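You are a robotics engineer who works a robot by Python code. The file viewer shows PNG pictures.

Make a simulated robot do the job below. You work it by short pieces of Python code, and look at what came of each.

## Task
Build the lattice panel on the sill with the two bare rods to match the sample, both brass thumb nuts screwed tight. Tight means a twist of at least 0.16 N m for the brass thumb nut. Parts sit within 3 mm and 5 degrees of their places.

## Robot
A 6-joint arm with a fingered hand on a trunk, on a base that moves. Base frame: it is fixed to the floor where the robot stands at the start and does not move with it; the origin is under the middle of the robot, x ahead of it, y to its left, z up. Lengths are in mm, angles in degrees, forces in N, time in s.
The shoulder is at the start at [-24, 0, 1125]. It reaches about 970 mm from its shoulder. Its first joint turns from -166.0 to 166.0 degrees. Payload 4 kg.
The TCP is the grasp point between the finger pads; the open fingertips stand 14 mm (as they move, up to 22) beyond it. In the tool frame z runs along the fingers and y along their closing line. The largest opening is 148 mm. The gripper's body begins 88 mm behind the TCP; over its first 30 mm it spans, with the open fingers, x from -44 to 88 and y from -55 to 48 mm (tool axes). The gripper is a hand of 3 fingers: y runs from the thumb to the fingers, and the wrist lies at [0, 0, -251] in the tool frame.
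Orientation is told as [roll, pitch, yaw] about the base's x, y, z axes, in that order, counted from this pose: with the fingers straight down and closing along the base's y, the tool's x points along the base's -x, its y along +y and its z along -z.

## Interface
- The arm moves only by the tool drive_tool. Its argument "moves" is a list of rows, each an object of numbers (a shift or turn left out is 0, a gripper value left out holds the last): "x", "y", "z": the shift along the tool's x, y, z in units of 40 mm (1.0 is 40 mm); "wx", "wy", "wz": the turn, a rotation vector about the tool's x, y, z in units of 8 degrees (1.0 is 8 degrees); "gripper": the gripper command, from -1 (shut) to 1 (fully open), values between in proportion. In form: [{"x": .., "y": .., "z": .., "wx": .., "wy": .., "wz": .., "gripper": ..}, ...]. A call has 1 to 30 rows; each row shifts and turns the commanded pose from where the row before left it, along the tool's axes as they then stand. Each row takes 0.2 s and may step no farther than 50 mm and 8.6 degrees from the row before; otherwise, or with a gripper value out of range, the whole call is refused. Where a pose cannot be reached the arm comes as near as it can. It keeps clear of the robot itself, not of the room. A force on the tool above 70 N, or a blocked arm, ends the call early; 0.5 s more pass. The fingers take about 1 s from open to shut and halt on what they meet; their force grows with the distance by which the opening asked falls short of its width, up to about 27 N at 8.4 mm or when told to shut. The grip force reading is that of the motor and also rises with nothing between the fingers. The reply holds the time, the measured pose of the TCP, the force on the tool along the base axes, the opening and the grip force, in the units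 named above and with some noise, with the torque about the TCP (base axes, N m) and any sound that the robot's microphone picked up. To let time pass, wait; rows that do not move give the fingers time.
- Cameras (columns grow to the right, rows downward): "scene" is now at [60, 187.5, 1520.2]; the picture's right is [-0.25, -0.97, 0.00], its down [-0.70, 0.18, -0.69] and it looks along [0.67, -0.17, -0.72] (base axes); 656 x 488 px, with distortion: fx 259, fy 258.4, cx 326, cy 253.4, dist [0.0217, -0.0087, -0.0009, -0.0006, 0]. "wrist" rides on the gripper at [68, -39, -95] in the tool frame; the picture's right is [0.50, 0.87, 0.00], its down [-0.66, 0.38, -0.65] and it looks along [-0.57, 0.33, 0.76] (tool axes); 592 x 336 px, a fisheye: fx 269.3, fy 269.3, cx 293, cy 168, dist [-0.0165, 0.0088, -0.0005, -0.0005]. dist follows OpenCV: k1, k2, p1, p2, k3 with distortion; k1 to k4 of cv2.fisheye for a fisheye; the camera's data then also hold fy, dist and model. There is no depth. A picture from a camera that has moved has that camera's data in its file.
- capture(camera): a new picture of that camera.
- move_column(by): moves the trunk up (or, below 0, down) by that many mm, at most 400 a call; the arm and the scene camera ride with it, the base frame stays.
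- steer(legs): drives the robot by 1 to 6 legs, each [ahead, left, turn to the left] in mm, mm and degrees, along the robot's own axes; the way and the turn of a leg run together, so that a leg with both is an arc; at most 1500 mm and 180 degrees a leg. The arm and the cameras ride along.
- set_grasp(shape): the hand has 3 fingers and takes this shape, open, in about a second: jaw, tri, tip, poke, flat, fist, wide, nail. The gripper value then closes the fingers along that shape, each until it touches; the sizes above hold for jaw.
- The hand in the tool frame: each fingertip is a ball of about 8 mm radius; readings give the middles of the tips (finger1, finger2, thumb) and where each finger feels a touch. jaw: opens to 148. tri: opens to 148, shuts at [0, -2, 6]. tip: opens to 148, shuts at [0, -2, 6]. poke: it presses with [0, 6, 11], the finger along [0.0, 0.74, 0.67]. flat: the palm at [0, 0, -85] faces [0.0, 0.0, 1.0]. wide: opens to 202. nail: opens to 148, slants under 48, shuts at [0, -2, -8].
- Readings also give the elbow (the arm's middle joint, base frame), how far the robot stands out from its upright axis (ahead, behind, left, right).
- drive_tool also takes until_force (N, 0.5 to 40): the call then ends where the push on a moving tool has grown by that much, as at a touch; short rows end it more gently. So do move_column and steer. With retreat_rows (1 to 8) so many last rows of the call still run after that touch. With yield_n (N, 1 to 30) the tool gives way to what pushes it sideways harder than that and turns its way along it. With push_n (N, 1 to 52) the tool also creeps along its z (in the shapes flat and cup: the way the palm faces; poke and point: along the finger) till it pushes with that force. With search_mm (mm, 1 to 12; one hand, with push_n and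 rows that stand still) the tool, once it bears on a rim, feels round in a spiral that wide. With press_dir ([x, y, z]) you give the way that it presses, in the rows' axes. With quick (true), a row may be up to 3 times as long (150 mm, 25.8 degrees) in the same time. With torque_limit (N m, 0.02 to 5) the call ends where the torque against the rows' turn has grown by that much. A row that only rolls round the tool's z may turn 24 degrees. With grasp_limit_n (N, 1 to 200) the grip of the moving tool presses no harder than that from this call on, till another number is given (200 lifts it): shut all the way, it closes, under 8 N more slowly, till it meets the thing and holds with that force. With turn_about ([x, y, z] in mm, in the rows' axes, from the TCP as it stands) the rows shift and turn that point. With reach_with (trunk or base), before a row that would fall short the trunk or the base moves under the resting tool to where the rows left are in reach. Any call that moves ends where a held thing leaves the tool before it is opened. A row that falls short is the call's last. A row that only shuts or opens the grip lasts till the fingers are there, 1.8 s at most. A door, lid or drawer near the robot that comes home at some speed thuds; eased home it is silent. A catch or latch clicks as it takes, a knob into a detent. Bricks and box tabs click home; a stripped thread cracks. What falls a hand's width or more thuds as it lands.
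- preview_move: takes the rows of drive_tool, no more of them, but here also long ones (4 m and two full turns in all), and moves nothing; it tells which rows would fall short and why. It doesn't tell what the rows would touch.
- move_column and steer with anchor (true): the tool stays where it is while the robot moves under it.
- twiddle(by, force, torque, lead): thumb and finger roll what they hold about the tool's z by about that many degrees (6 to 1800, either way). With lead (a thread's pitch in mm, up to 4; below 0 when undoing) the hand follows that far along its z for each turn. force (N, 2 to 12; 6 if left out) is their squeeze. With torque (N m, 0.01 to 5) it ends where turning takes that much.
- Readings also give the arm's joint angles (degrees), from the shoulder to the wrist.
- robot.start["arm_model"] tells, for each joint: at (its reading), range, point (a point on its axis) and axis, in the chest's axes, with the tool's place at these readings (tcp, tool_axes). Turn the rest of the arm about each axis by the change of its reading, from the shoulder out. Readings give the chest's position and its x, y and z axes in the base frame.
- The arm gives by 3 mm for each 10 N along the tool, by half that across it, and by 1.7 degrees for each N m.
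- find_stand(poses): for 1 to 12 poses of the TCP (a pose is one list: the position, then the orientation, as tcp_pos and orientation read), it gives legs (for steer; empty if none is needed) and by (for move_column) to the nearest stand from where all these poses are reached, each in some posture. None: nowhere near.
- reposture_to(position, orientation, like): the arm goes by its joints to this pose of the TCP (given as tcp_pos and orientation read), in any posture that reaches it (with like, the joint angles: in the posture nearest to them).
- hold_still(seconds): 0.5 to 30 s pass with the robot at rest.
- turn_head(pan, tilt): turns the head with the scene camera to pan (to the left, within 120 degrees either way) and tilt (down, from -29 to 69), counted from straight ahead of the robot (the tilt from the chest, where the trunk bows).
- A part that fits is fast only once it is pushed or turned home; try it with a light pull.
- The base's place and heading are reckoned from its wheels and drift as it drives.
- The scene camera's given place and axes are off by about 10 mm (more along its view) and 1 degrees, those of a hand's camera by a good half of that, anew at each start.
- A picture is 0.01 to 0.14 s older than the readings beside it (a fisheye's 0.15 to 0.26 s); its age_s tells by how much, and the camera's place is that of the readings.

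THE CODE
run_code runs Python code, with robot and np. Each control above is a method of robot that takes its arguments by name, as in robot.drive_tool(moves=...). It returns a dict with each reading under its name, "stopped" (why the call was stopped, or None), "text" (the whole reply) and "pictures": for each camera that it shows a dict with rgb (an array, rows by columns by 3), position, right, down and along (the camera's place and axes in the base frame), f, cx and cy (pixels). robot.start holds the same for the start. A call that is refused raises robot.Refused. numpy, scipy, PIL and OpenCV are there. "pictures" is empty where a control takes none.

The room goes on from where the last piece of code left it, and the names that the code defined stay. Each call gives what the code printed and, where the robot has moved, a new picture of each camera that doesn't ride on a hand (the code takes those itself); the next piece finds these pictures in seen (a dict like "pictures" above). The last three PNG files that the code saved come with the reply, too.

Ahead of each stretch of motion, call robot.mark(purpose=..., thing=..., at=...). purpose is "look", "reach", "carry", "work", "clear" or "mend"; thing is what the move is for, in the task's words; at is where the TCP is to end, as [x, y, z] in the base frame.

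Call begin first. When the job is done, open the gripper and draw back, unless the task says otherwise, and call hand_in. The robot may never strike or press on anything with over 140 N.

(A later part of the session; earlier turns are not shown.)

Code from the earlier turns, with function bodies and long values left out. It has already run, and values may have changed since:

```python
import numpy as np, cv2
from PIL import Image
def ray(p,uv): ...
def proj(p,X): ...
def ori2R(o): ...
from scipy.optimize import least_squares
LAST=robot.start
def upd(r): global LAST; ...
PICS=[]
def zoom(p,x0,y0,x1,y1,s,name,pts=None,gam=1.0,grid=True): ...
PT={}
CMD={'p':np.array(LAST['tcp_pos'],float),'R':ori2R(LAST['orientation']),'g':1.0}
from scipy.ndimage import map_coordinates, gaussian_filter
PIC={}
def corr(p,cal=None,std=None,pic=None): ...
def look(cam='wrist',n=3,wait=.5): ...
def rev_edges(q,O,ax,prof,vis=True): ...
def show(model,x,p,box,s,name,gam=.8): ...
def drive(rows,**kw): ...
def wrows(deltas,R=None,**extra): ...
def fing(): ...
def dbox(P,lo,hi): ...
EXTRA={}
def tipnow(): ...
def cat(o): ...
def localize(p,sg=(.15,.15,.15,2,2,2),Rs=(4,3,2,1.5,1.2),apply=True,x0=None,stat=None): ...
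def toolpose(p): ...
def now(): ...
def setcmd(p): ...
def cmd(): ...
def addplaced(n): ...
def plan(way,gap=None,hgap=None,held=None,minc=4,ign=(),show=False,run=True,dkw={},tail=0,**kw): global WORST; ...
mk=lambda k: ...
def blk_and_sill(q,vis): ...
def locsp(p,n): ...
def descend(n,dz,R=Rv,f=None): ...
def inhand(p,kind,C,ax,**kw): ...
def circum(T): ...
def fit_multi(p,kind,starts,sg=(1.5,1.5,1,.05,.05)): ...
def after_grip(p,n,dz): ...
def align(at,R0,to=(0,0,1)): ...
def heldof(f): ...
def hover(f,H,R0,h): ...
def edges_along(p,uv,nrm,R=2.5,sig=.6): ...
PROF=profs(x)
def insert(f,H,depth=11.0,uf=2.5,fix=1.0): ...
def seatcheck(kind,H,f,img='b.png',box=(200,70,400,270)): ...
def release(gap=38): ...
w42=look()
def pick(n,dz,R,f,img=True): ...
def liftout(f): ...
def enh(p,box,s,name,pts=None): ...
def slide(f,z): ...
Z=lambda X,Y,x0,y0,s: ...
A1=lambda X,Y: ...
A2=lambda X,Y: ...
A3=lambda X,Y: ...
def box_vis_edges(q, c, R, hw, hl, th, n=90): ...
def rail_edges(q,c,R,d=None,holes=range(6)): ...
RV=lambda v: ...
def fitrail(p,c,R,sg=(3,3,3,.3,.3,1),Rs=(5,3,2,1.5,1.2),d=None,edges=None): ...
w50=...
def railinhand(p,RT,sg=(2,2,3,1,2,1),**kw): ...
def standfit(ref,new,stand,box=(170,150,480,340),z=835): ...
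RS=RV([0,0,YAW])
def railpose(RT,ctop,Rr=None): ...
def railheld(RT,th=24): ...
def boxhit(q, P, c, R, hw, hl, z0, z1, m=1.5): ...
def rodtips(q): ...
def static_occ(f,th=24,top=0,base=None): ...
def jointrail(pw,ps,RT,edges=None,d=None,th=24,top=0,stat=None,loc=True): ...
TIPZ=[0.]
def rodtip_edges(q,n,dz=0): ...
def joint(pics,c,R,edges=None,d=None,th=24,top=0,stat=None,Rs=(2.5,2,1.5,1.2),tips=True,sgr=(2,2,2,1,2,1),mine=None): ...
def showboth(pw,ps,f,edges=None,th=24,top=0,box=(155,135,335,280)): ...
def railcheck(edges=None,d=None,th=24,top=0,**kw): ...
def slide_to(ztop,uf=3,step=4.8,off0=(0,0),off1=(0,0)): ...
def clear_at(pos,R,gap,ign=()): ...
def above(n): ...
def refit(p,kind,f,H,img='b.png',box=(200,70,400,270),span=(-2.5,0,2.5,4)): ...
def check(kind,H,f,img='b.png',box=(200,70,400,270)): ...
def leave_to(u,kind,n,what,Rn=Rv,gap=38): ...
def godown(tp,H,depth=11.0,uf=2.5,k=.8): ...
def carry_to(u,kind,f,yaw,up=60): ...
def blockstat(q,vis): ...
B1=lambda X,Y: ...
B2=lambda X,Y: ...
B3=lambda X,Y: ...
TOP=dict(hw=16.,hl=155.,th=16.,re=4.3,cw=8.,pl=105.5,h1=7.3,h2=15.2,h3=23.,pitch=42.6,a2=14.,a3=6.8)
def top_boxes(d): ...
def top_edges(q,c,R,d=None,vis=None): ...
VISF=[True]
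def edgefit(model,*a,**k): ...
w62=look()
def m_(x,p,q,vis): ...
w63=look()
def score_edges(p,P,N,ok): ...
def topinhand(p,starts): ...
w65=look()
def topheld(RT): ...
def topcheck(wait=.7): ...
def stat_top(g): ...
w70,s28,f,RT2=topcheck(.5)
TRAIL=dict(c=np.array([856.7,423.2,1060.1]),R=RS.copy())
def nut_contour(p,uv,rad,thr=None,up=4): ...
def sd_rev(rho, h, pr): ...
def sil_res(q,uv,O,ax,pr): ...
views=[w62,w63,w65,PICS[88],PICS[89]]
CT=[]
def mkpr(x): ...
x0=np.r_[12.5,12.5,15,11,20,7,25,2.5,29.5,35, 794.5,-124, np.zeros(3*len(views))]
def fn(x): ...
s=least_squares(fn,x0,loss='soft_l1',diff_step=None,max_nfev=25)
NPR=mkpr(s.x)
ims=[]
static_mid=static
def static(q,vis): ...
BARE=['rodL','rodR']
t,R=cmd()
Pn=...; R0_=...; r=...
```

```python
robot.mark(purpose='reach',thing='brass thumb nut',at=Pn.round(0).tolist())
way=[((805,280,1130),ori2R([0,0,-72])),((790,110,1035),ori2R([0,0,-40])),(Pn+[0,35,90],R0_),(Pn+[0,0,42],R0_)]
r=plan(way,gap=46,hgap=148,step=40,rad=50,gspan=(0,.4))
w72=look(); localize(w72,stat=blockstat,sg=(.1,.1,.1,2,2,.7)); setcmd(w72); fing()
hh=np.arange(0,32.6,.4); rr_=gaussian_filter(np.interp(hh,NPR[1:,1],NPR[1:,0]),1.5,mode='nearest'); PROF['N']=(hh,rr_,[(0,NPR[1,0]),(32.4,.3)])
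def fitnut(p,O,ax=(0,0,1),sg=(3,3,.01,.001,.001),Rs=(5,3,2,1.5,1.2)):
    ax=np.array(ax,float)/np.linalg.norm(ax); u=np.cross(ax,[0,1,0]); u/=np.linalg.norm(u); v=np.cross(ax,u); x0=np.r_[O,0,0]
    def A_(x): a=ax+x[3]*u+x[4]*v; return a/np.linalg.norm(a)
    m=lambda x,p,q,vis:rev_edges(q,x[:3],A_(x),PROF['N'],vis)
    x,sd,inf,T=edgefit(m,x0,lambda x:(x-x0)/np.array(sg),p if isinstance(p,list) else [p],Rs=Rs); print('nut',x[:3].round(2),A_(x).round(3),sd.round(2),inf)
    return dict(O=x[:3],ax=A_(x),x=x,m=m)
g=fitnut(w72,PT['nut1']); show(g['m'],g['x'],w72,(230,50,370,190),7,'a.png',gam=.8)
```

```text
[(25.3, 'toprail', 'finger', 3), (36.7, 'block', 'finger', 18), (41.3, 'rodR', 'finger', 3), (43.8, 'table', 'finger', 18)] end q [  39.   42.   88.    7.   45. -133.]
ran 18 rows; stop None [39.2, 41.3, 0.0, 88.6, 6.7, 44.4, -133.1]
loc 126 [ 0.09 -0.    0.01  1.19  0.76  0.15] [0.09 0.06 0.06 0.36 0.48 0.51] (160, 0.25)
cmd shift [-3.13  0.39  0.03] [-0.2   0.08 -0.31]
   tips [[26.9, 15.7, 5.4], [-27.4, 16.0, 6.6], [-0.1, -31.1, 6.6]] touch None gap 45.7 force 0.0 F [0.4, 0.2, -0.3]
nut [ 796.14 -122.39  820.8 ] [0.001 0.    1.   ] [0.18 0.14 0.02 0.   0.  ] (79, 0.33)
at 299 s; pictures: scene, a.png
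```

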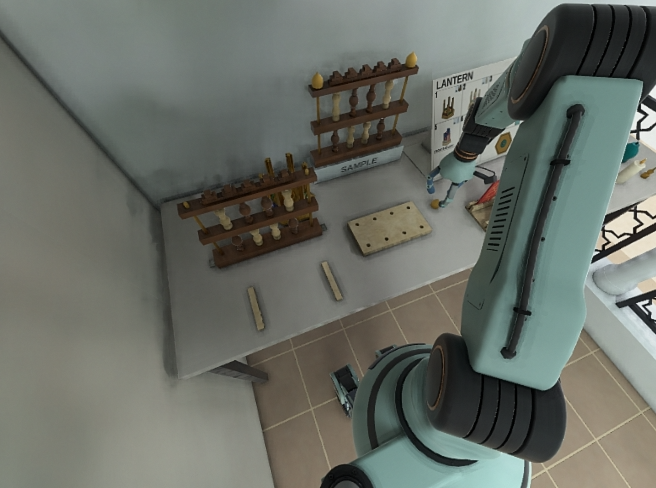

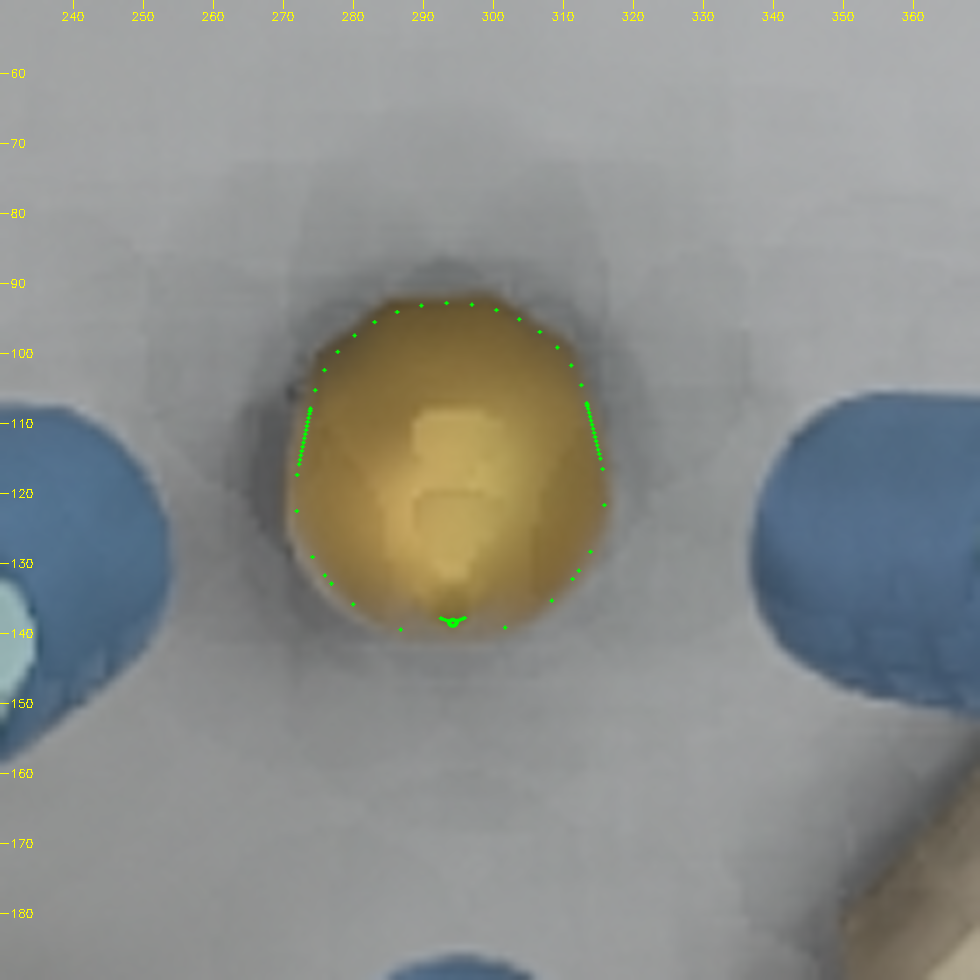

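```python
Pn=g['O']+[0,0,16.8]
r=plan([(Pn,R0_)],step=15,hgap=46,minc=1,tail=1)
w73=look(); localize(w73,stat=blockstat,sg=(.1,.1,.1,2,2,.7)); setcmd(w73); fing()
# refine the profile on both close views
def mkprof(y):
    pr=mkpr(y); rr_=gaussian_filter(np.interp(hh,pr[1:,1],pr[1:,0]),1.5,mode='nearest'); return (hh,rr_,[(0,pr[1,0]),(y[9],.3)])
C72=nut_contour(w72,(294,117),34); uv=proj(corr(w73),g['O']+[0,0,12])[0]; C73=nut_contour(w73,uv,46)
views=[w62,w63,w65,PICS[88],PICS[89],w72,w73]; CT7=CT+[C72,C73]
x0=np.r_[s.x[:10],796,-123,np.zeros(3*len(views))]
def fn(x):
    return np.concatenate([sil_res(corr(pp),c,np.r_[x[10:12],820.8]+x[12+3*i:15+3*i],np.array([0,0,1.]),mkpr(x))/(.2 if i>4 else .5) for i,(pp,c) in enumerate(zip(views,CT7))]+[x[12:]/np.r_[np.full(15,.4),.2,.2,.1,.2,.2,.1],(x[:10]-x0[:10])/1])
s2_=least_squares(fn,x0,loss='soft_l1',max_nfev=20); print(s2_.x.round(1)); NPR=mkpr(s2_.x); PROF['N']=mkprof(s2_.x)
g=fitnut(w73,g['O']); t,R=cmd(); e=R.T@(g['O']-t); print('base in tool',e.round(2),LAST.get('touch'))
show(g['m'],g['x'],w73,(220,90,380,230),7,'a.png',gam=.8)
```

```text
[(2.1, 'table', 'finger', 5), (38.2, 'block', 'finger', 5), (42.5, 'panes', 'cam', 3), (63.2, 'card', 'finger', 4)] end q [  39.   46.   88.    7.   41. -133.]
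ran 6 rows; stop None [38.5, 45.8, 0.0, 87.8, 7.1, 40.7, -133.5]
loc 127 [0.07 0.01 0.   0.51 0.59 0.22] [0.08 0.06 0.06 0.34 0.51 0.51] (168, 0.27)
cmd shift [0.14 0.25 0.43] [-0.11  0.1   0.26]
   tips [[26.9, 15.7, 5.4], [-27.4, 16.0, 6.6], [-0.1, -31.1, 6.6]] touch None gap 45.7 force 0.1 F [0.1, -0.3, 0.3]
[  13.1   13.9   13.6   12.5   16.9    8.    22.     3.1   27.5   32.9  795.5 -123.4    0.1   -0.8    2.1    0.1   -0.6    4.1    1.     0.     0.5    0.1
   -1.3   -0.5    0.    -1.1   -0.     0.     0.4    0.1   -0.6    0.4    1.8]
nut [ 796.21 -122.17  820.8 ] [0. 0. 1.] [0.12 0.1  0.02 0.   0.  ] (93, 0.18)
base in tool [ 0.03  0.   17.23] None
at 301 s; pictures: scene, a.png
```

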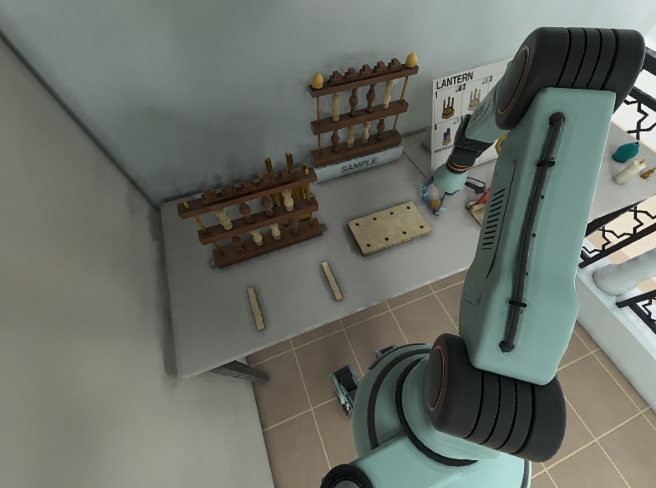

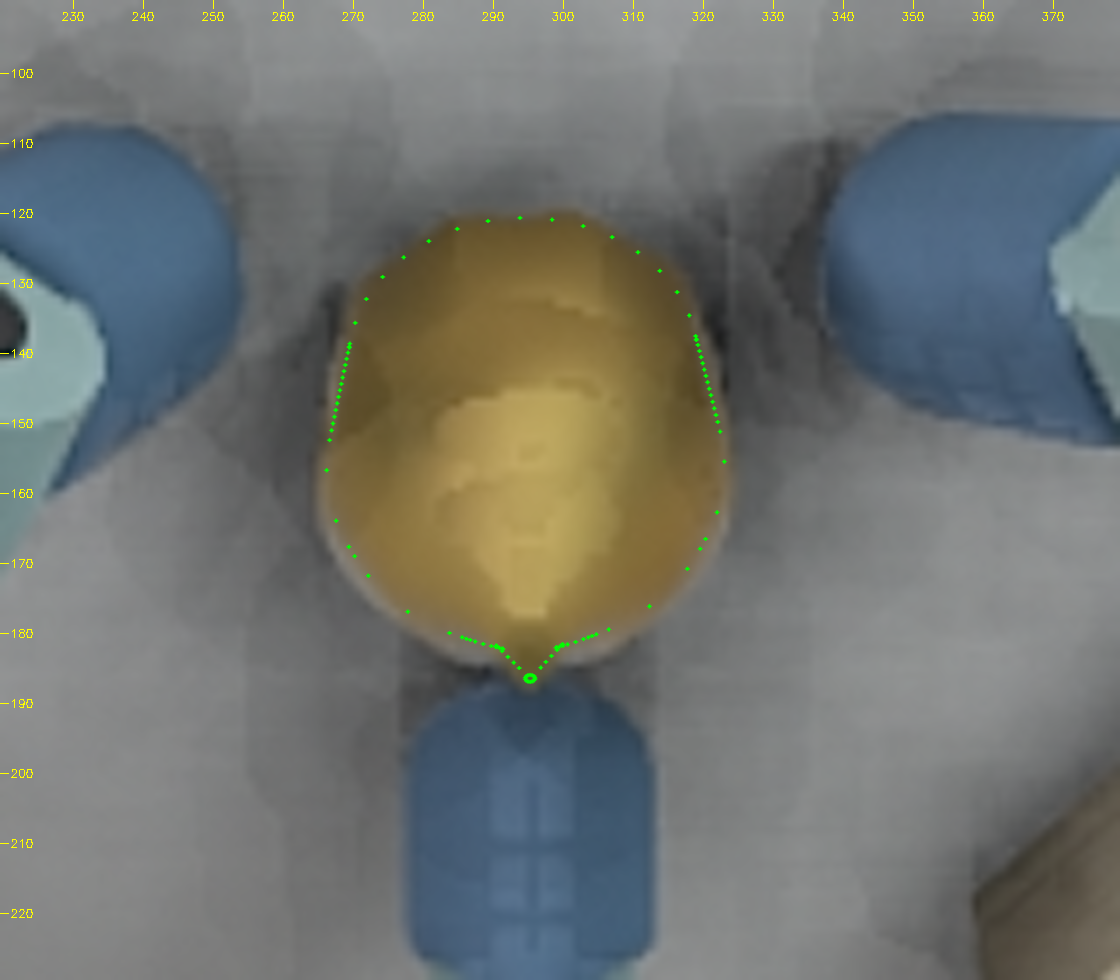

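```python
drive([{'gripper':-1}],grasp_limit_n=7); fing()
w74=look(wait=.7); fing(); localize(w74,stat=blockstat,sg=(.1,.1,.1,2,2,.7)); setcmd(w74); print('circum',circum(LAST['fingertips']))
# a profile from brightness edges, sampled all round the outline
KH=np.array([0,13.5,15.5,18,21,24,27,30,33.5]); KR0=np.array([13.7,14.0,13.6,12.2,9.6,6.4,3.6,1.7,.05])
def nut_edges(q,O,ax,KR=None,n=72):
    KR=NKR if KR is None else KR; ax=np.array(ax,float)/np.linalg.norm(ax); c=q['position']-O; Hc=c@ax; e1=c-Hc*ax; rho=np.linalg.norm(e1); e1/=rho; e2=np.cross(ax,e1)
    h=np.linspace(0,KH[-1],135); r=gaussian_filter(np.interp(h,KH,KR),2.5,mode='nearest'); k=h<=29
    # outline of the convex body: the point of the body that stands out farthest in each direction across the view
    v=O+ax*10-q['position']; v/=np.linalg.norm(v); a=np.cross(v,e2); a/=np.linalg.norm(a); b=np.cross(v,a); th=np.linspace(0,2*np.pi,n,endpoint=False); Nn=np.outer(np.cos(th),a)+np.outer(np.sin(th),b)
    P=O+ax*10+Nn*14
    hk=h[h<=23]; rk=r[h<=23]
    for it in range(2):
        d=P-q['position']; d/=np.linalg.norm(d,axis=1)[:,None]; Nn=Nn-(Nn*d).sum(1)[:,None]*d; Nn/=np.linalg.norm(Nn,axis=1)[:,None]
        na=Nn@ax; nr=Nn-na[:,None]*ax; l=np.linalg.norm(nr,axis=1); S=na[:,None]*hk+l[:,None]*rk; W=np.exp((S-S.max(1)[:,None])/.03); W/=W.sum(1)[:,None]
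        P=O+(W@hk)[:,None]*ax+(W@rk)[:,None]*nr/l[:,None]
    ok=np.ones(n,bool); i=np.where(h>=28.5)[0][::3]; dr=np.gradient(r,h); cs=np.clip((r[i]-dr[i]*(h[i]-Hc))/rho,-.999,.999); o=[(P,Nn,ok)]
    for s_ in(1,-1):
        E=cs[:,None]*e1+s_*np.sqrt(1-cs**2)[:,None]*e2; N2=E-dr[i][:,None]*ax; o.append((O+h[i][:,None]*ax+r[i][:,None]*E,N2/np.linalg.norm(N2,axis=1)[:,None],np.ones(len(i),bool)))
    return cat(o)
NKR=KR0.copy(); vs=[w72,w73,w62,w63,w65]; ix={p_['id']:i for i,p_ in enumerate(vs)}
off0=np.array([[0,0,0],[0,0,0],[-.6,-2,2.1],[-.6,-1.8,4.1],[.3,-1.2,.5]],float)
def m_(x,p,q,vis): return nut_edges(q,np.r_[x[:2],820.8]+x[11+3*ix[p['id']]:][:3],(0,0,1),x[2:11])
x0=np.r_[g['O'][:2],KR0,off0.ravel()]
x,sd,inf,T=edgefit(m_,x0,lambda x:(x-x0)/np.r_[2,2,np.full(8,.7),.1,np.full(6,.15),np.full(9,1.)],vs,Rs=(3,2,1.5,1.2)); print(x.round(2),inf); NKR=x[2:11].copy()
a=show(m_,x,w73,(250,105,340,200),6,None); b=show(m_,x,w72,(250,70,340,165),6,None); Image.fromarray(np.hstack([a,b])).save('b.png')
def fitnut(p,O,ax=(0,0,1),sg=(3,3,.01,.001,.001),Rs=(4,3,2,1.5,1.2)):
    ax=np.array(ax,float)/np.linalg.norm(ax); u=np.cross(ax,[0,1,0]); u/=np.linalg.norm(u); v=np.cross(ax,u); x0=np.r_[O,0,0]
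    def A_(x): a=ax+x[3]*u+x[4]*v; return a/np.linalg.norm(a)
    m=lambda x,p,q,vis:nut_edges(q,x[:3],A_(x))
    x,sd,inf,T=edgefit(m,x0,lambda x:(x-x0)/np.array(sg),p if isinstance(p,list) else [p],Rs=Rs); t,R=toolpose(p[0] if isinstance(p,list) else p)
    g=dict(O=x[:3],ax=A_(x),x=x,m=m,Ot=R.T@(x[:3]-t),at=R.T@A_(x)); print('nut',x[:3].round(2),A_(x).round(3),'in tool',g['Ot'].round(2),g['at'].round(3),sd.round(2),inf); return g
g73=fitnut(w73,np.r_[x[:2],820.8])
g=fitnut(w74,g73['O'],sg=(3,3,.3,.03,.03)); show(g['m'],g['x'],w74,(220,90,380,230),7,'a.png',gam=.8)
```

```text
tips [[17.4, 9.9, 6.4], [-15.9, 10.4, 5.4], [0.3, -19.9, 5.9]] touch [[12.3, 5.7, 5.4], [-11.1, 6.9, 6.1], [0.2, -13.9, 6.3]] gap 24.1 force 5.3 F [0.2, 0.5, 0.6]
   tips [[17.4, 9.9, 6.4], [-15.9, 10.4, 5.4], [0.3, -19.9, 5.9]] touch [[13.3, 6.3, 6.0], [-10.6, 7.1, 5.8], [0.3, -13.5, 5.1]] gap 24.4 force 5.2 F [0.6, 0.2, -0.5]
loc 128 [ 0.06 -0.   -0.02  0.34  1.01  0.12] [0.08 0.06 0.07 0.38 0.47 0.44] (164, 0.17)
cmd shift [-0.16  0.39 -0.4 ] [ 0.    0.   -0.02]
circum [ 0.59365914 -0.26230105]
[ 795.98 -122.49   13.64   14.05   13.03   12.11    9.91    8.02    3.51    1.99    0.28   -0.07   -0.13    0.02    0.01    0.18    0.52    0.28   -2.26
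    1.68    0.63   -2.51    3.47    1.09   -1.26    0.1 ] (416, 0.16)
nut [ 796.33 -122.06  820.8 ] [0. 0. 1.] in tool [-0.09  0.11 17.23] [ 0.002 -0.002 -1.   ] [0.12 0.1  0.02 0.   0.  ] (76, 0.15)
nut [ 796.24 -121.12  820.88] [-0.008  0.002  1.   ] in tool [-0.15  0.66 16.75] [ 0.009 -0.    -1.   ] [0.45 0.34 0.48 0.05 0.03] (37, 0.13)
at 303 s; pictures: scene, b.png, a.png
```

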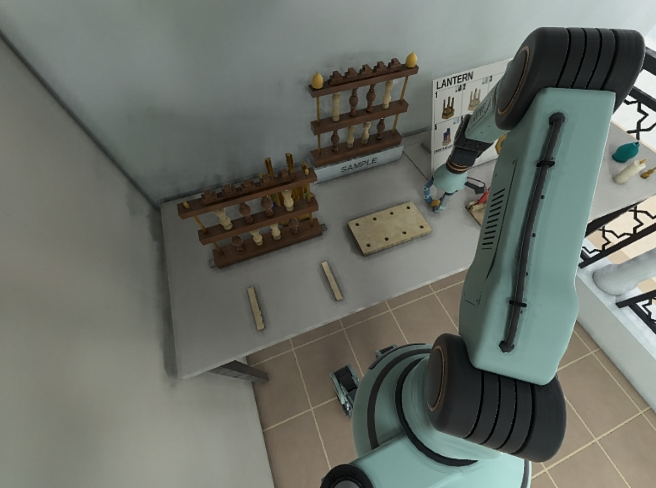

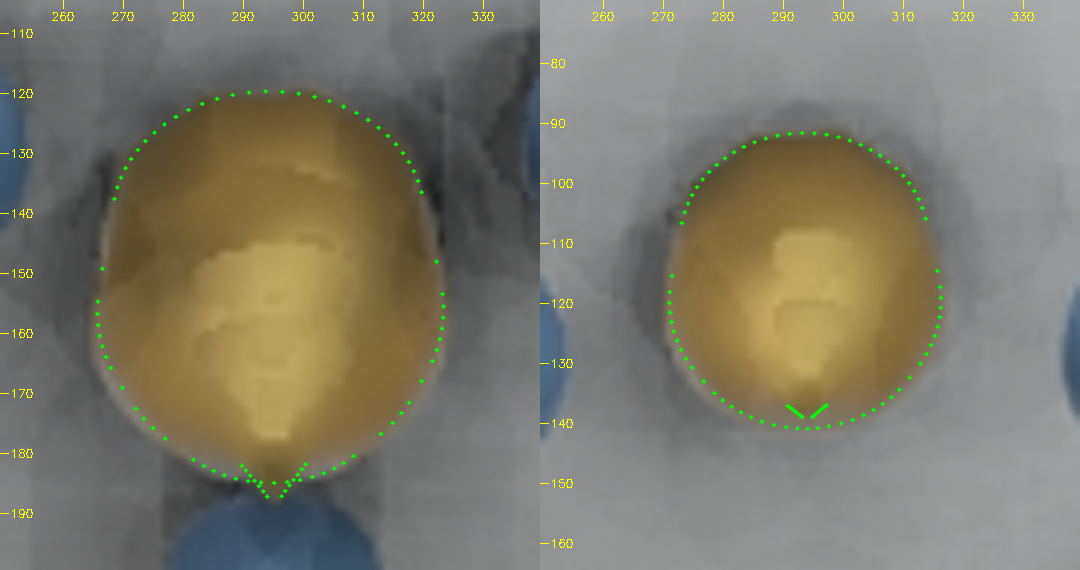

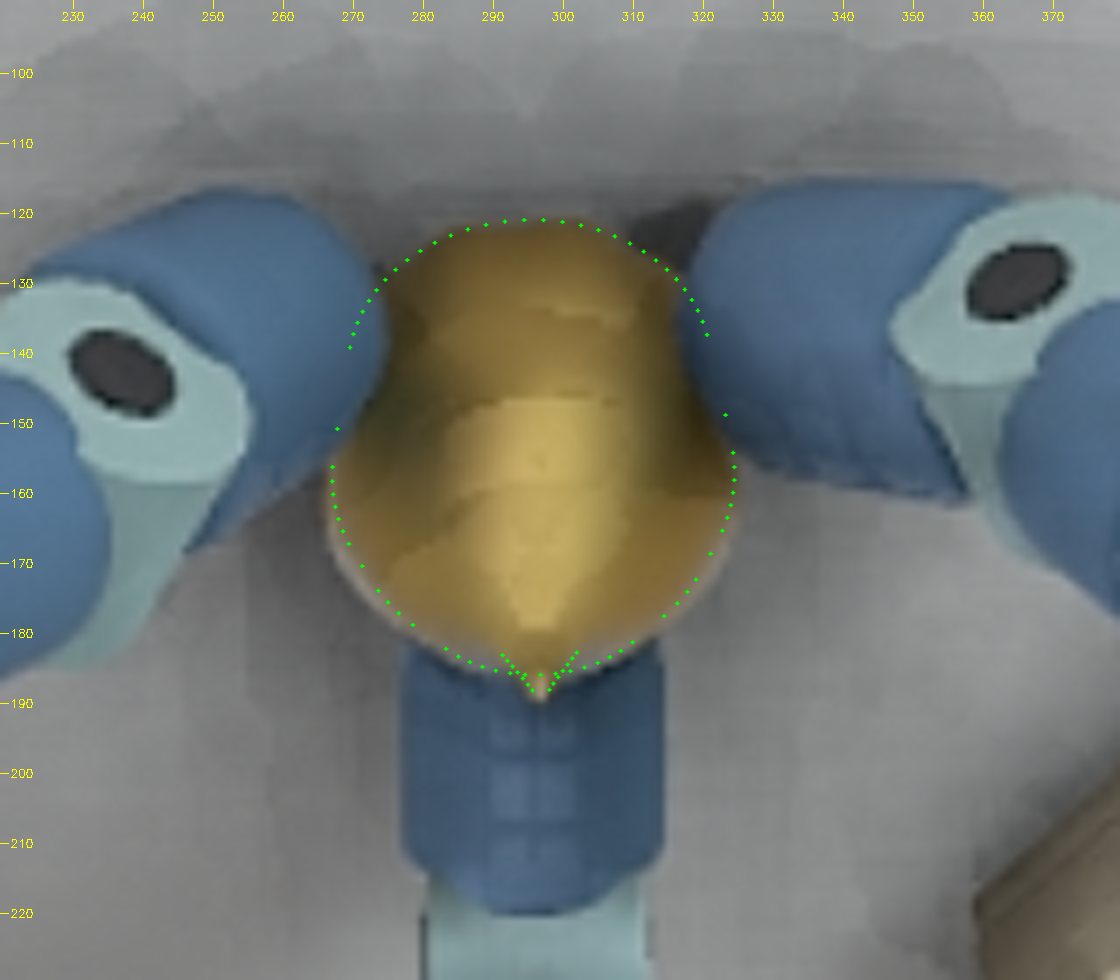

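```python
ROD='rodL'; TIPP=PT[ROD+'top']+[0,0,TIPZ[0]]
robot.mark(purpose='carry',thing='brass thumb nut',at=(TIPP+[0,0,12]).round(0).tolist())
R60=ori2R([0,0,-60]); Ph=TIPP+[0,0,33]-R60@g['Ot']; t,R=cmd()
nutheld=lambda g:[(g['Ot']+[0,0,-10],15)]
way=[(t+[0,0,70],None),((765,200,1090),ori2R([0,0,-35])),((785,470,1135),R60),(Ph+[-25,-18,8],R60),(Ph,R60)]
r=plan(way,hgap=24,held=nutheld(g),ign=('table',),step=36,rad=55,minc=8)
w75=look(wait=.7); fing(); print(LAST['mean force']); s30=look('scene',n=6,wait=0)
def nutcheck(p,g,loc=True,sgz=.5):
    PIC.pop(p['id'],None); t,R=toolpose(p); O=t+R@g['Ot']; ax=R@g['at']
    def st(q,vis):
        P,N,ok=static(q,vis)
        if vis:
            d=P-q['position']; L=np.linalg.norm(d,axis=1); d=d/L[:,None]; c=O+ax*10-q['position']; ok=ok&(np.linalg.norm(c-(d@c)[:,None]*d,axis=1)>18.5)
        return P,N,ok
    if loc: localize(p,stat=st,sg=(.15,.15,.15,2,2,1.5))
    setcmd(p); t,R=toolpose(p); g2=fitnut(p,t+R@g['Ot'],R@g['at'],sg=(1.5,1.5,sgz,.03,.03)); print('base - rod tip',(g2['O']-TIPP).round(2))
    q=corr(p); P,N,ok=st(q,True); zoom(p,190,20,400,220,5,'a.png',gam=.7,pts=proj(q,np.vstack([P[ok],nut_edges(q,g2['O'],g2['ax'])[0]]))); return g2
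g=nutcheck(w75,g); zoom(s30,150,130,260,250,8,'b.png',gam=.7,pts=proj(corr(s30),[g['O'],TIPP]))
```

```text
[(25.1, 'rodL', 'held', 25), (33.1, 'toprail', 'held', 24), (42.6, 'block', 'finger', 1), (43.2, 'panes', 'cam', 1)] end q [-34.  31.  63.  -4.  80.   5.]
ran 25 rows; stop None [-33.9, 31.3, 0.0, 62.4, -4.0, 79.9, 5.0]
   tips [[16.8, 10.0, 5.5], [-16.6, 9.9, 5.7], [-0.4, -19.4, 6.1]] touch [[11.9, 7.3, 5.0], [-11.4, 8.1, 6.5], [-0.2, -13.9, 5.8]] gap 22.6 force 7.0 F [0.3, -0.5, -1.5]
[-0.21, 0.32, -1.19]
loc 129 [ 0.1  -0.08 -0.13 -0.23 -0.01 -0.36] [0.06 0.04 0.04 0.23 0.26 0.34] (1118, 0.21)
cmd shift [ 1.96 -2.2   1.15] [ 0.44  0.09 -0.22]
nut [ 860.38  555.3  1107.15] [-0.007 -0.016  1.   ] in tool [-0.78  0.93 16.59] [-0.003 -0.011 -1.   ] [0.44 0.42 0.63 0.04 0.05] (39, 0.12)
base - rod tip [ 2.47 -2.49 34.31]
at 309 s; pictures: scene, a.png, b.png
```

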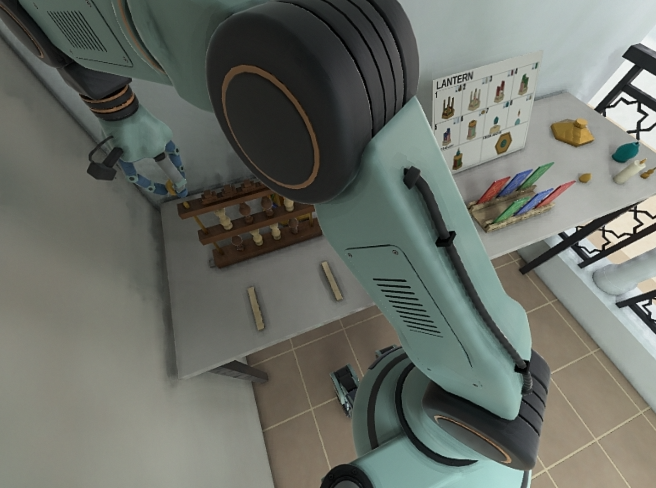

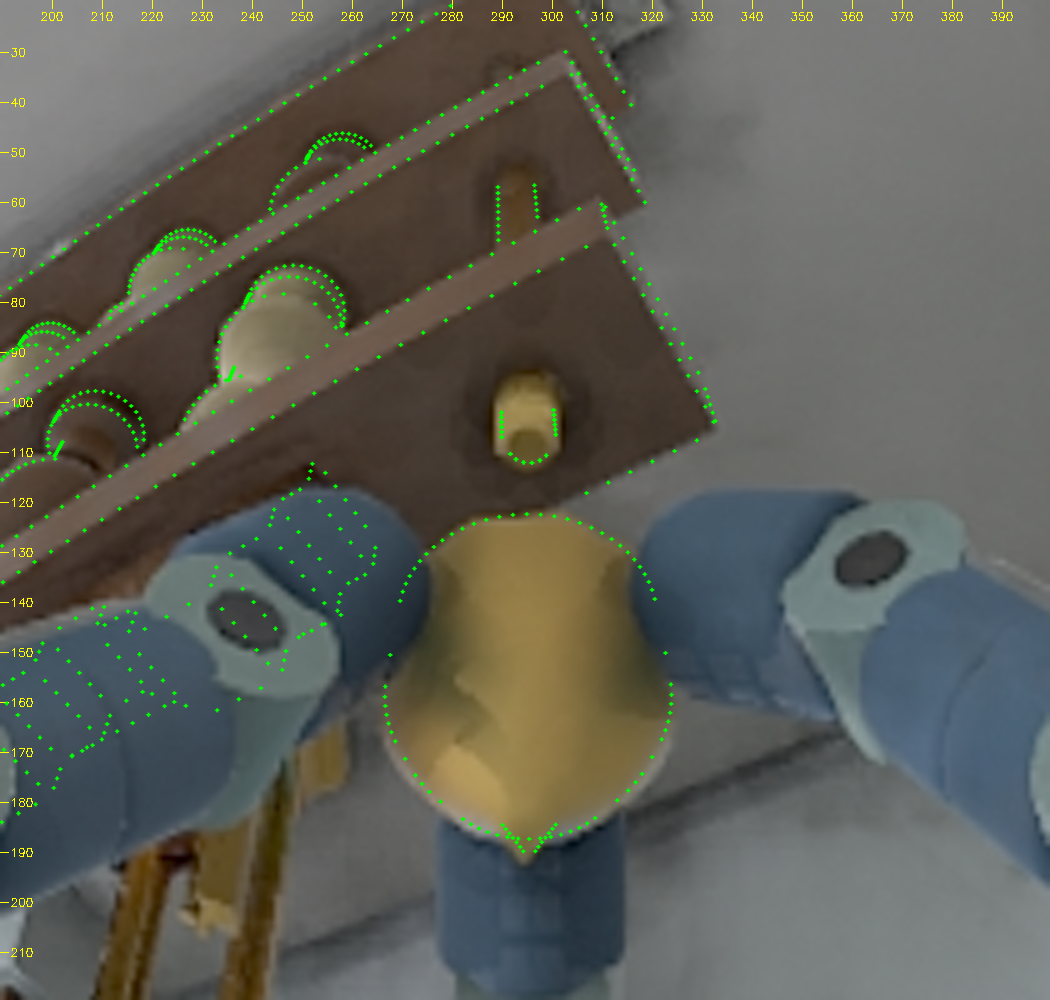

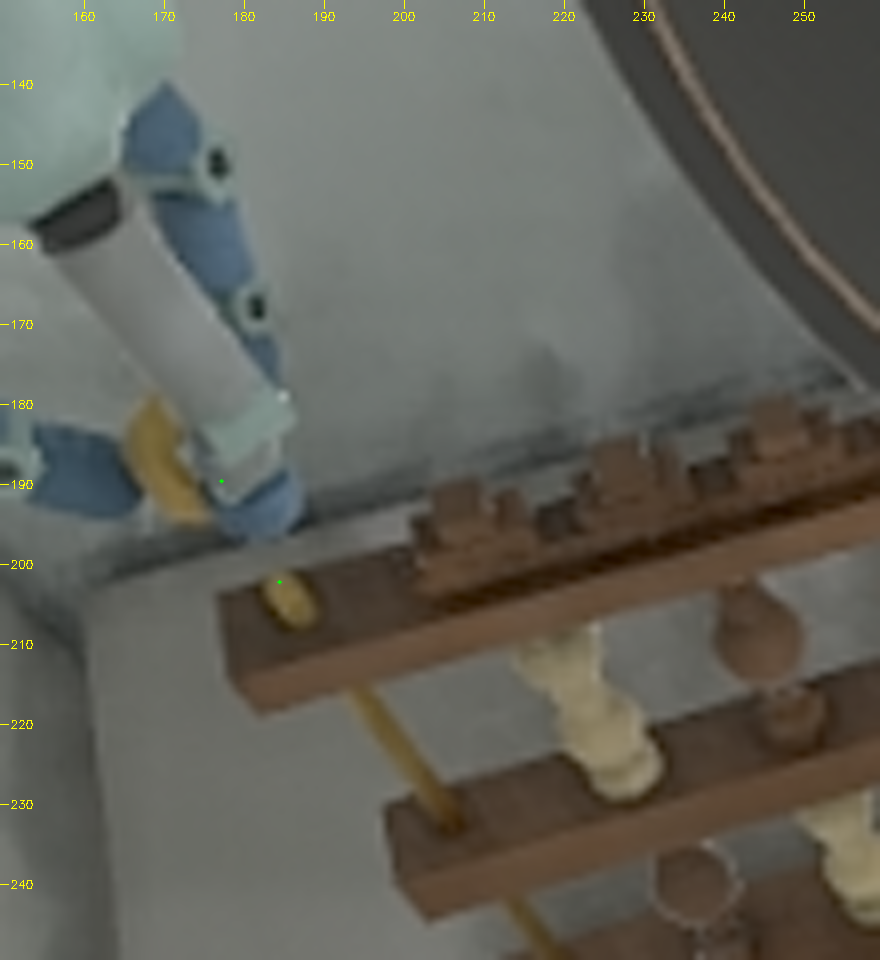

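```python
g['Ot']=np.array([-.55,.75,16.35]); g['at']=np.array([0,-.004,-1.])
P1=TIPP+[0,0,2.5]-R60@g['Ot']; t,R=cmd()
r=plan([((P1+t)/2*[0,0,1]+P1*[1,1,0],R60),(P1,R60)],hgap=24,step=11,rad=6,minc=0,ign=('rodL',))
w76=look(wait=.6); fing(); g2=nutcheck(w76,g,sgz=.2)
```

```text
[(17.1, 'toprail', 'finger', 5), (44.3, 's_u1', 'finger', 5), (91.0, 's_u2', 'finger', 5), (93.9, 'wall', 'finger', 3)] end q [-34.  32.  67.  -4.  75.   5.]
ran 5 rows; stop None [-34.3, 31.7, 0.0, 67.1, -4.9, 74.9, 5.9]
   tips [[16.8, 10.0, 5.5], [-16.6, 9.9, 5.7], [-0.4, -19.4, 6.1]] touch [[11.7, 6.5, 5.7], [-10.7, 8.0, 6.1], [-0.2, -14.3, 5.9]] gap 22.6 force 7.1 F [1.0, -0.8, -1.4]
loc 131 [ 0.08 -0.09  0.   -0.02 -0.45 -1.76] [0.05 0.04 0.03 0.22 0.21 0.28] (1172, 0.22)
cmd shift [-0.89 -0.38 -0.36] [-0.25 -0.18 -0.25]
nut [ 857.1   557.46 1075.05] [-0.007 -0.013  1.   ] in tool [-0.47  0.84 16.28] [-0.014 -0.012 -1.   ] [0.39 0.48 0.38 0.03 0.05] (36, 0.15)
base - rod tip [-0.81 -0.34  2.22]
at 311 s; pictures: scene, a.png
```

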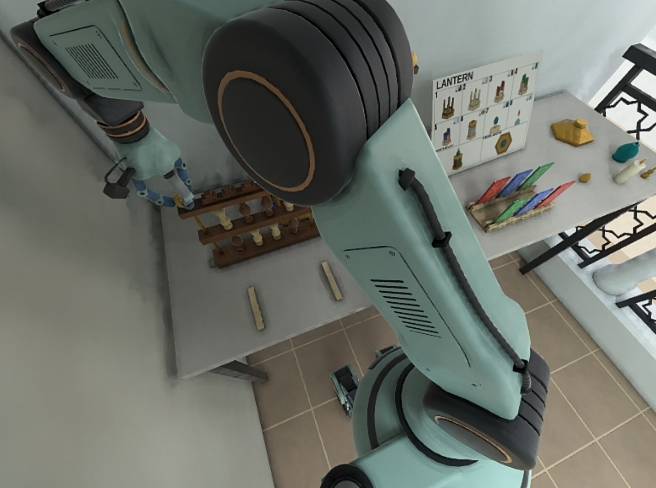

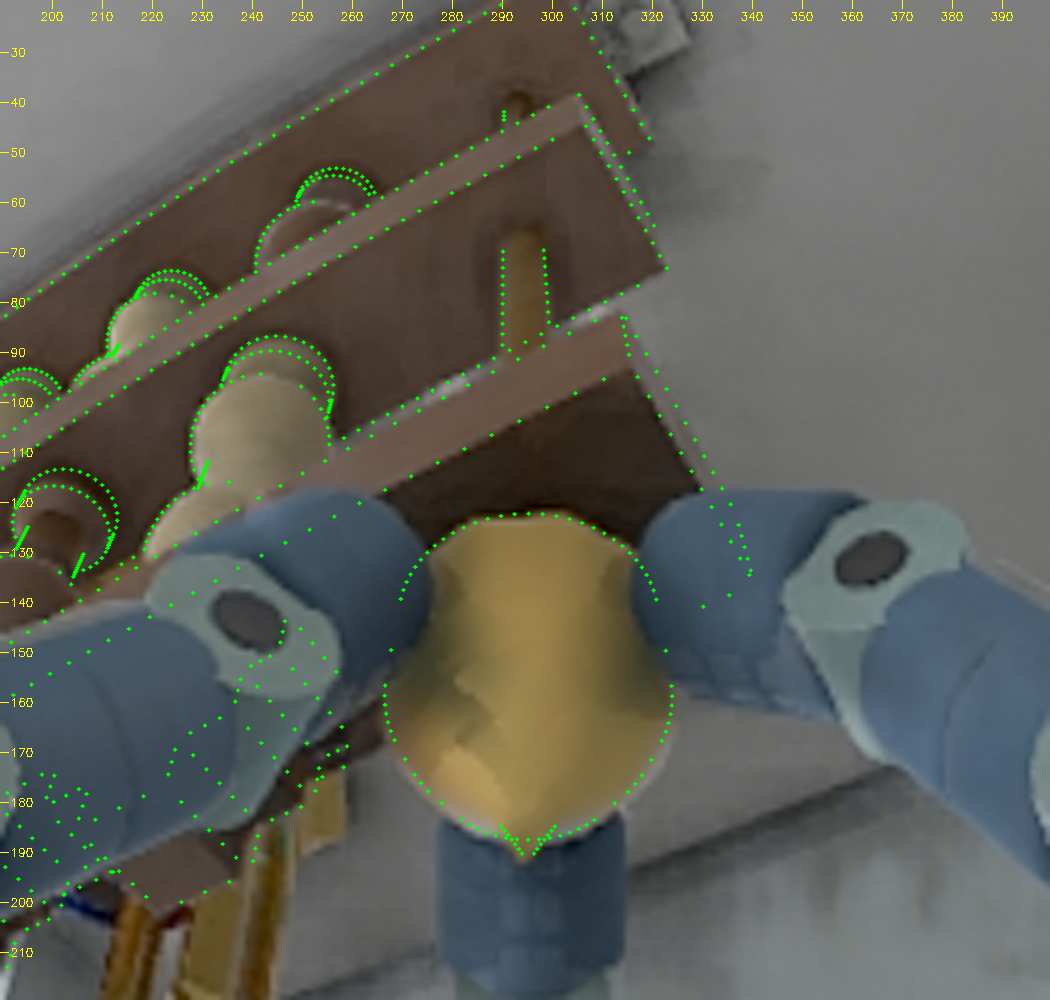

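```python
D=[[.7,.3,-.3]]+[[0,0,-s] for s in(.8,1,1,1,1,1,1,1,1,1,1,1,1)]
r=drive(wrows(D),until_force=3); print(r['text'])
w77=look(wait=.6); fing(); print(LAST['mean force'],LAST['torque']); g2=nutcheck(w77,g,sgz=.5); s31=look('scene',n=6,wait=0); zoom(s31,150,150,240,240,10,'b.png',gam=.7)
```

```text
t: 314.5
tcp_pos: [855.3, 561.4, 1082.8]
orientation: [0.0, -0.5, -59.5]
wrist_force: [0.2, 0.3, 0.3]
torque: [-0.01, 0.01, 0.03]
finger_gap: 22.5
finger_force: 7.7
shape: tip
fingertips: [[16.4, 11.8, 5.3], [-17.1, 10.3, 6.0], [-0.4, -19.4, 6.1]]
touch: [[12.1, 7.1, 4.8], [-11.4, 7.6, 6.2], [1.0, -13.3, 4.9]]
joint angles: [-34.2, 32.2, 0.0, 67.7, -4.9, 73.9, 5.9]
elbow: [574.7, 362.6, 1392.4]
joints allow a turn about the tool's z of: [160.0, -170.0]
trunk travel left (down, up): [-275.0, 42.0]
robot x, y, heading: [371.6, 229.8, 1.2]
stands out: [545.0, 278.0, 388.0, 260.0]
chest position: [318.4, 231.0, 1128.5]
chest axes: [[0.9911, 0.0166, -0.1322], [-0.0168, 0.9999, 0.0], [0.1322, 0.0022, 0.9912]]
head pan, tilt: [-22.1, 60.1]
stopped in row 13: the force on the tool changed by as much as was asked; the commanded pose now lies on the row's line, as far along as the tool got
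   tips [[16.4, 11.8, 5.3], [-16.5, 10.3, 6.0], [-0.4, -19.4, 6.1]] touch [[12.3, 7.3, 5.3], [-11.4, 8.2, 5.4], [0.0, -12.4, 4.3]] gap 22.6 force 7.2 F [0.7, -0.1, 0.5]
[0.28, 0.16, 0.59] [-0.03, 0.01, -0.01]
loc 132 [ 0.05  0.02 -0.07  0.06 -0.71 -0.08] [0.05 0.04 0.03 0.2  0.19 0.24] (1180, 0.23)
cmd shift [-0.04 -0.83 -0.04] [ 0.05  0.02 -0.08]
nut [ 858.08  557.24 1067.7 ] [0.004 0.    1.   ] in tool [-0.17  0.5  15.08] [-0.008  0.004 -1.   ] [0.49 0.44 0.76 0.04 0.05] (38, 0.23)
base - rod tip [ 0.17 -0.55 -5.14]
at 315 s; pictures: scene, a.png, b.png
```

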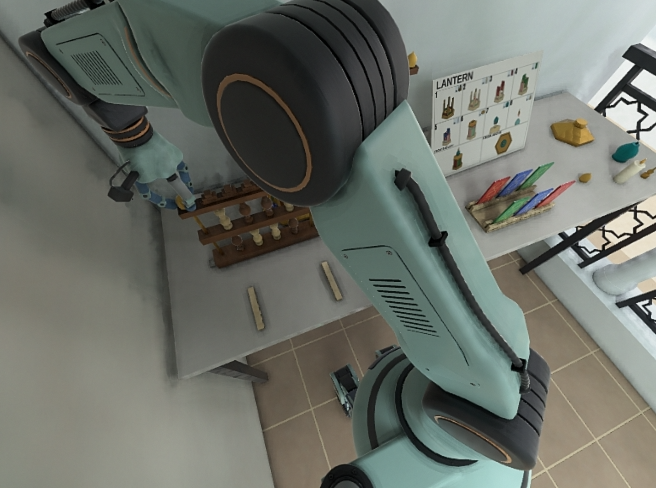

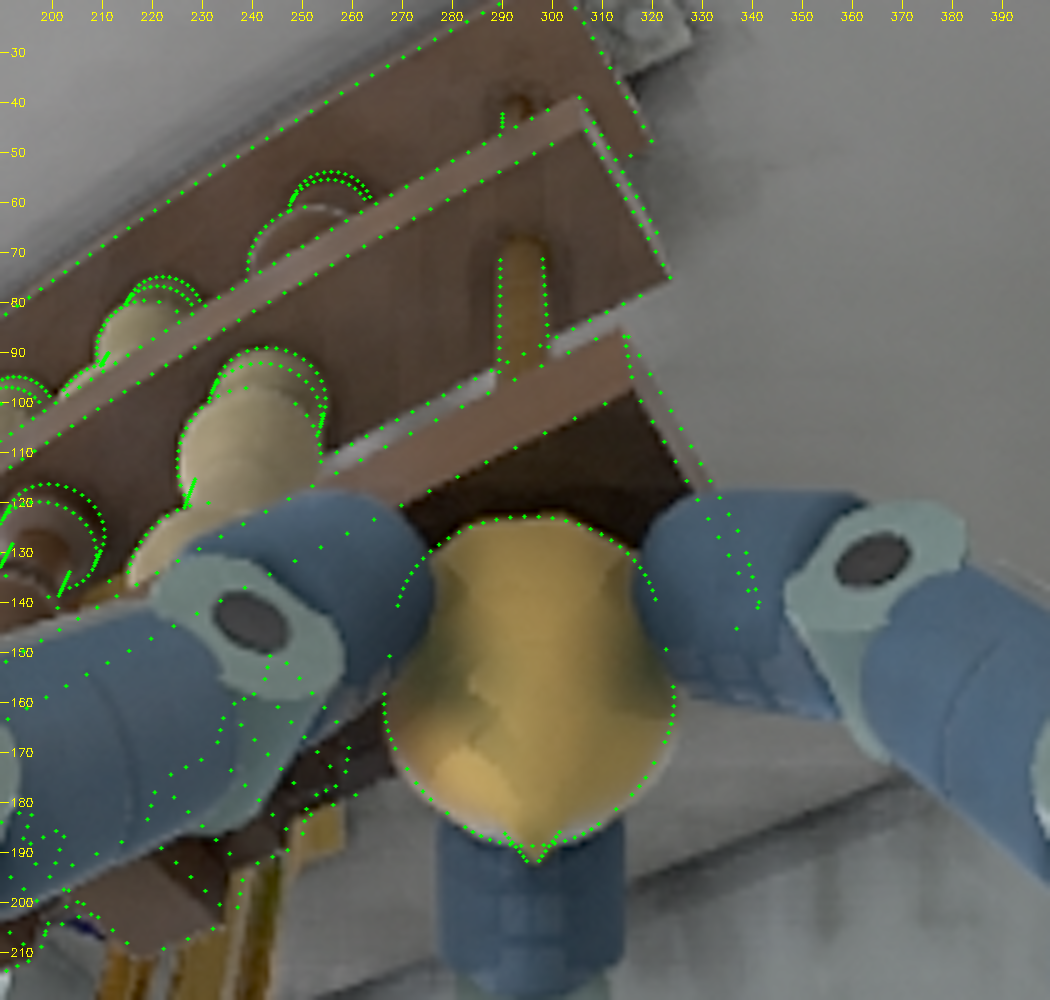

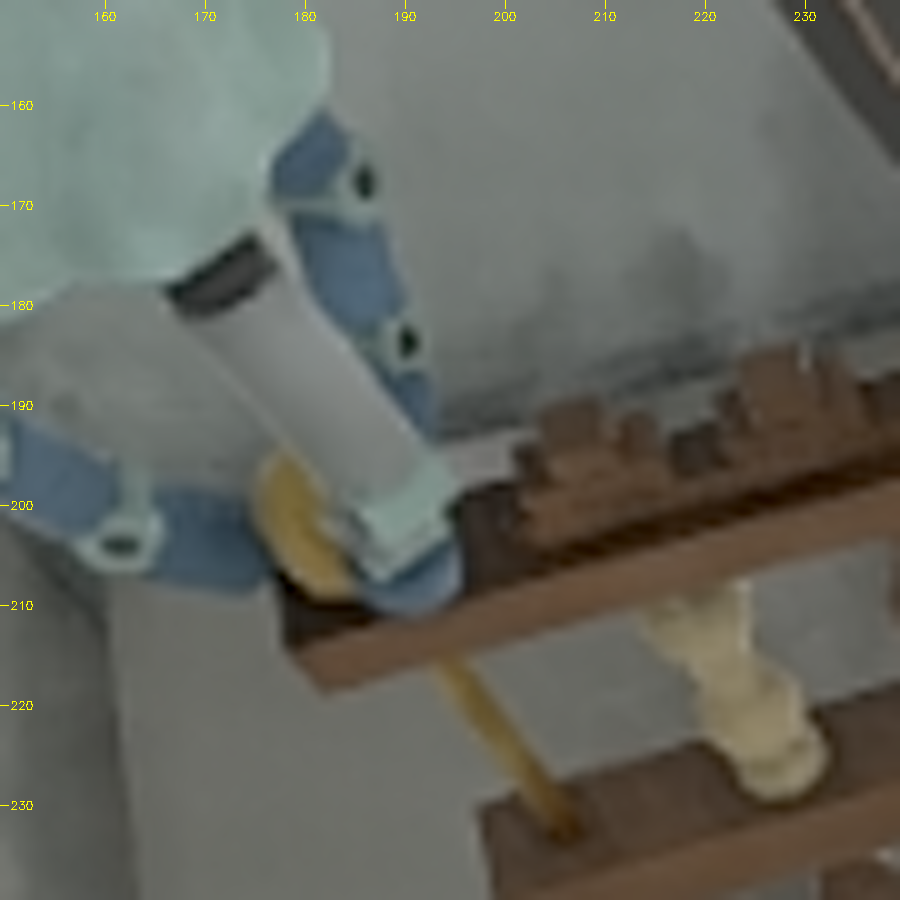

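```python
robot.mark(purpose='work',thing='brass thumb nut',at=(TIPP+[0,0,4]).round(0).tolist())
r=upd(robot.twiddle(by=360,force=7,torque=0.2,lead=1.5)); print(r['text'])
w78=look(wait=.5); fing(); print(LAST['mean force'],LAST['torque'])
def nutseat(p,h0,img='a.png'):
    # the nut on the rod's axis: only its height is free
    PIC.pop(p['id'],None); O=np.r_[TIPP[:2],TRAIL['c'][2]+h0]
    def st(q,vis):
        P,N,ok=static(q,vis)
        if vis:
            d=P-q['position']; L=np.linalg.norm(d,axis=1); d=d/L[:,None]; c=O+[0,0,10]-q['position']; ok=ok&(np.linalg.norm(c-(d@c)[:,None]*d,axis=1)>19.5)
        return P,N,ok
    localize(p,stat=st,sg=(.15,.15,.15,2,2,1.5)); setcmd(p); best=None
    for dh in(-3,0,3):
        g2=fitnut(p,O+[0,0,dh],sg=(.3,.3,4,.005,.005)); g2['score']=score_edges(p,*nut_edges(corr(p),g2['O'],g2['ax']))
        if best is None or g2['score']>best['score']: best=g2
    g2=best; print('gap under nut',(g2['O']-np.r_[TIPP[:2],TRAIL['c'][2]]).round(2),'score',round(g2['score']))
    q=corr(p); P,N,ok=st(q,True); zoom(p,190,20,400,220,5,img,gam=.7,pts=proj(q,np.vstack([P[ok][::2],nut_edges(q,g2['O'],g2['ax'])[0]]))); return g2
g2=nutseat(w78,5); s32=look('scene',n=6,wait=0); zoom(s32,150,150,240,240,10,'b.png',gam=.7)
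```

```text
t: 342.6
tcp_pos: [854.0, 561.3, 1080.8]
orientation: [0.1, -0.3, -59.5]
wrist_force: [-0.3, 0.1, 0.1]
mean force: [0.26, -0.3, -0.72]
torque: [0.01, 0.04, 0.01]
finger_gap: 32.3
finger_force: 0.1
shape: tip
fingertips: [[21.0, 12.2, 5.9], [-20.8, 11.9, 6.2], [0.7, -24.0, 6.0]]
joint angles: [-34.0, 32.3, 0.0, 68.0, -4.7, 73.4, 5.6]
elbow: [575.0, 364.6, 1394.6]
trunk travel left (down, up): [-275.0, 42.0]
robot x, y, heading: [371.6, 229.8, 1.2]
stands out: [548.0, 278.0, 388.0, 260.0]
chest position: [318.4, 231.0, 1128.5]
chest axes: [[0.9911, 0.0166, -0.1322], [-0.0168, 0.9999, 0.0], [0.1322, 0.0022, 0.9912]]
head pan, tilt: [-22.1, 60.1]
fingers rolled: 360.0
strokes: 4
   tips [[21.0, 12.2, 5.9], [-20.8, 11.9, 6.2], [0.7, -24.0, 6.0]] touch None gap 32.3 force 0.2 F [-0.2, 0.2, -0.3]
[0.19, -0.24, -0.04] [-0.04, 0.04, -0.01]
loc 134 [-0.09 -0.03 -0.05 -0.09  0.63 -1.62] [0.05 0.04 0.03 0.2  0.19 0.23] (1064, 0.23)
cmd shift [ 0.52  0.21 -3.24] [0.12 0.1  0.06]
nut [ 858.2   557.76 1066.02] [ 0.    -0.002  1.   ] in tool [ 0.25  0.32 13.52] [-0.005 -0.    -1.   ] [0.38 0.22 0.58 0.01 0.01] (55, 0.35)
nut [ 858.16  557.77 1066.13] [-0.    -0.002  1.   ] in tool [ 0.28  0.29 13.41] [-0.006 -0.001 -1.   ] [0.37 0.22 0.58 0.01 0.01] (52, 0.3)
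nut [ 858.07  557.8  1066.3 ] [-0.001 -0.003  1.   ] in tool [ 0.34  0.23 13.24] [-0.006 -0.002 -1.   ] [0.36 0.22 0.57 0.01 0.01] (52, 0.33)
gap under nut [ 0.25 -0.02  6.03] score 47
at 343 s; pictures: scene, a.png, b.png
```

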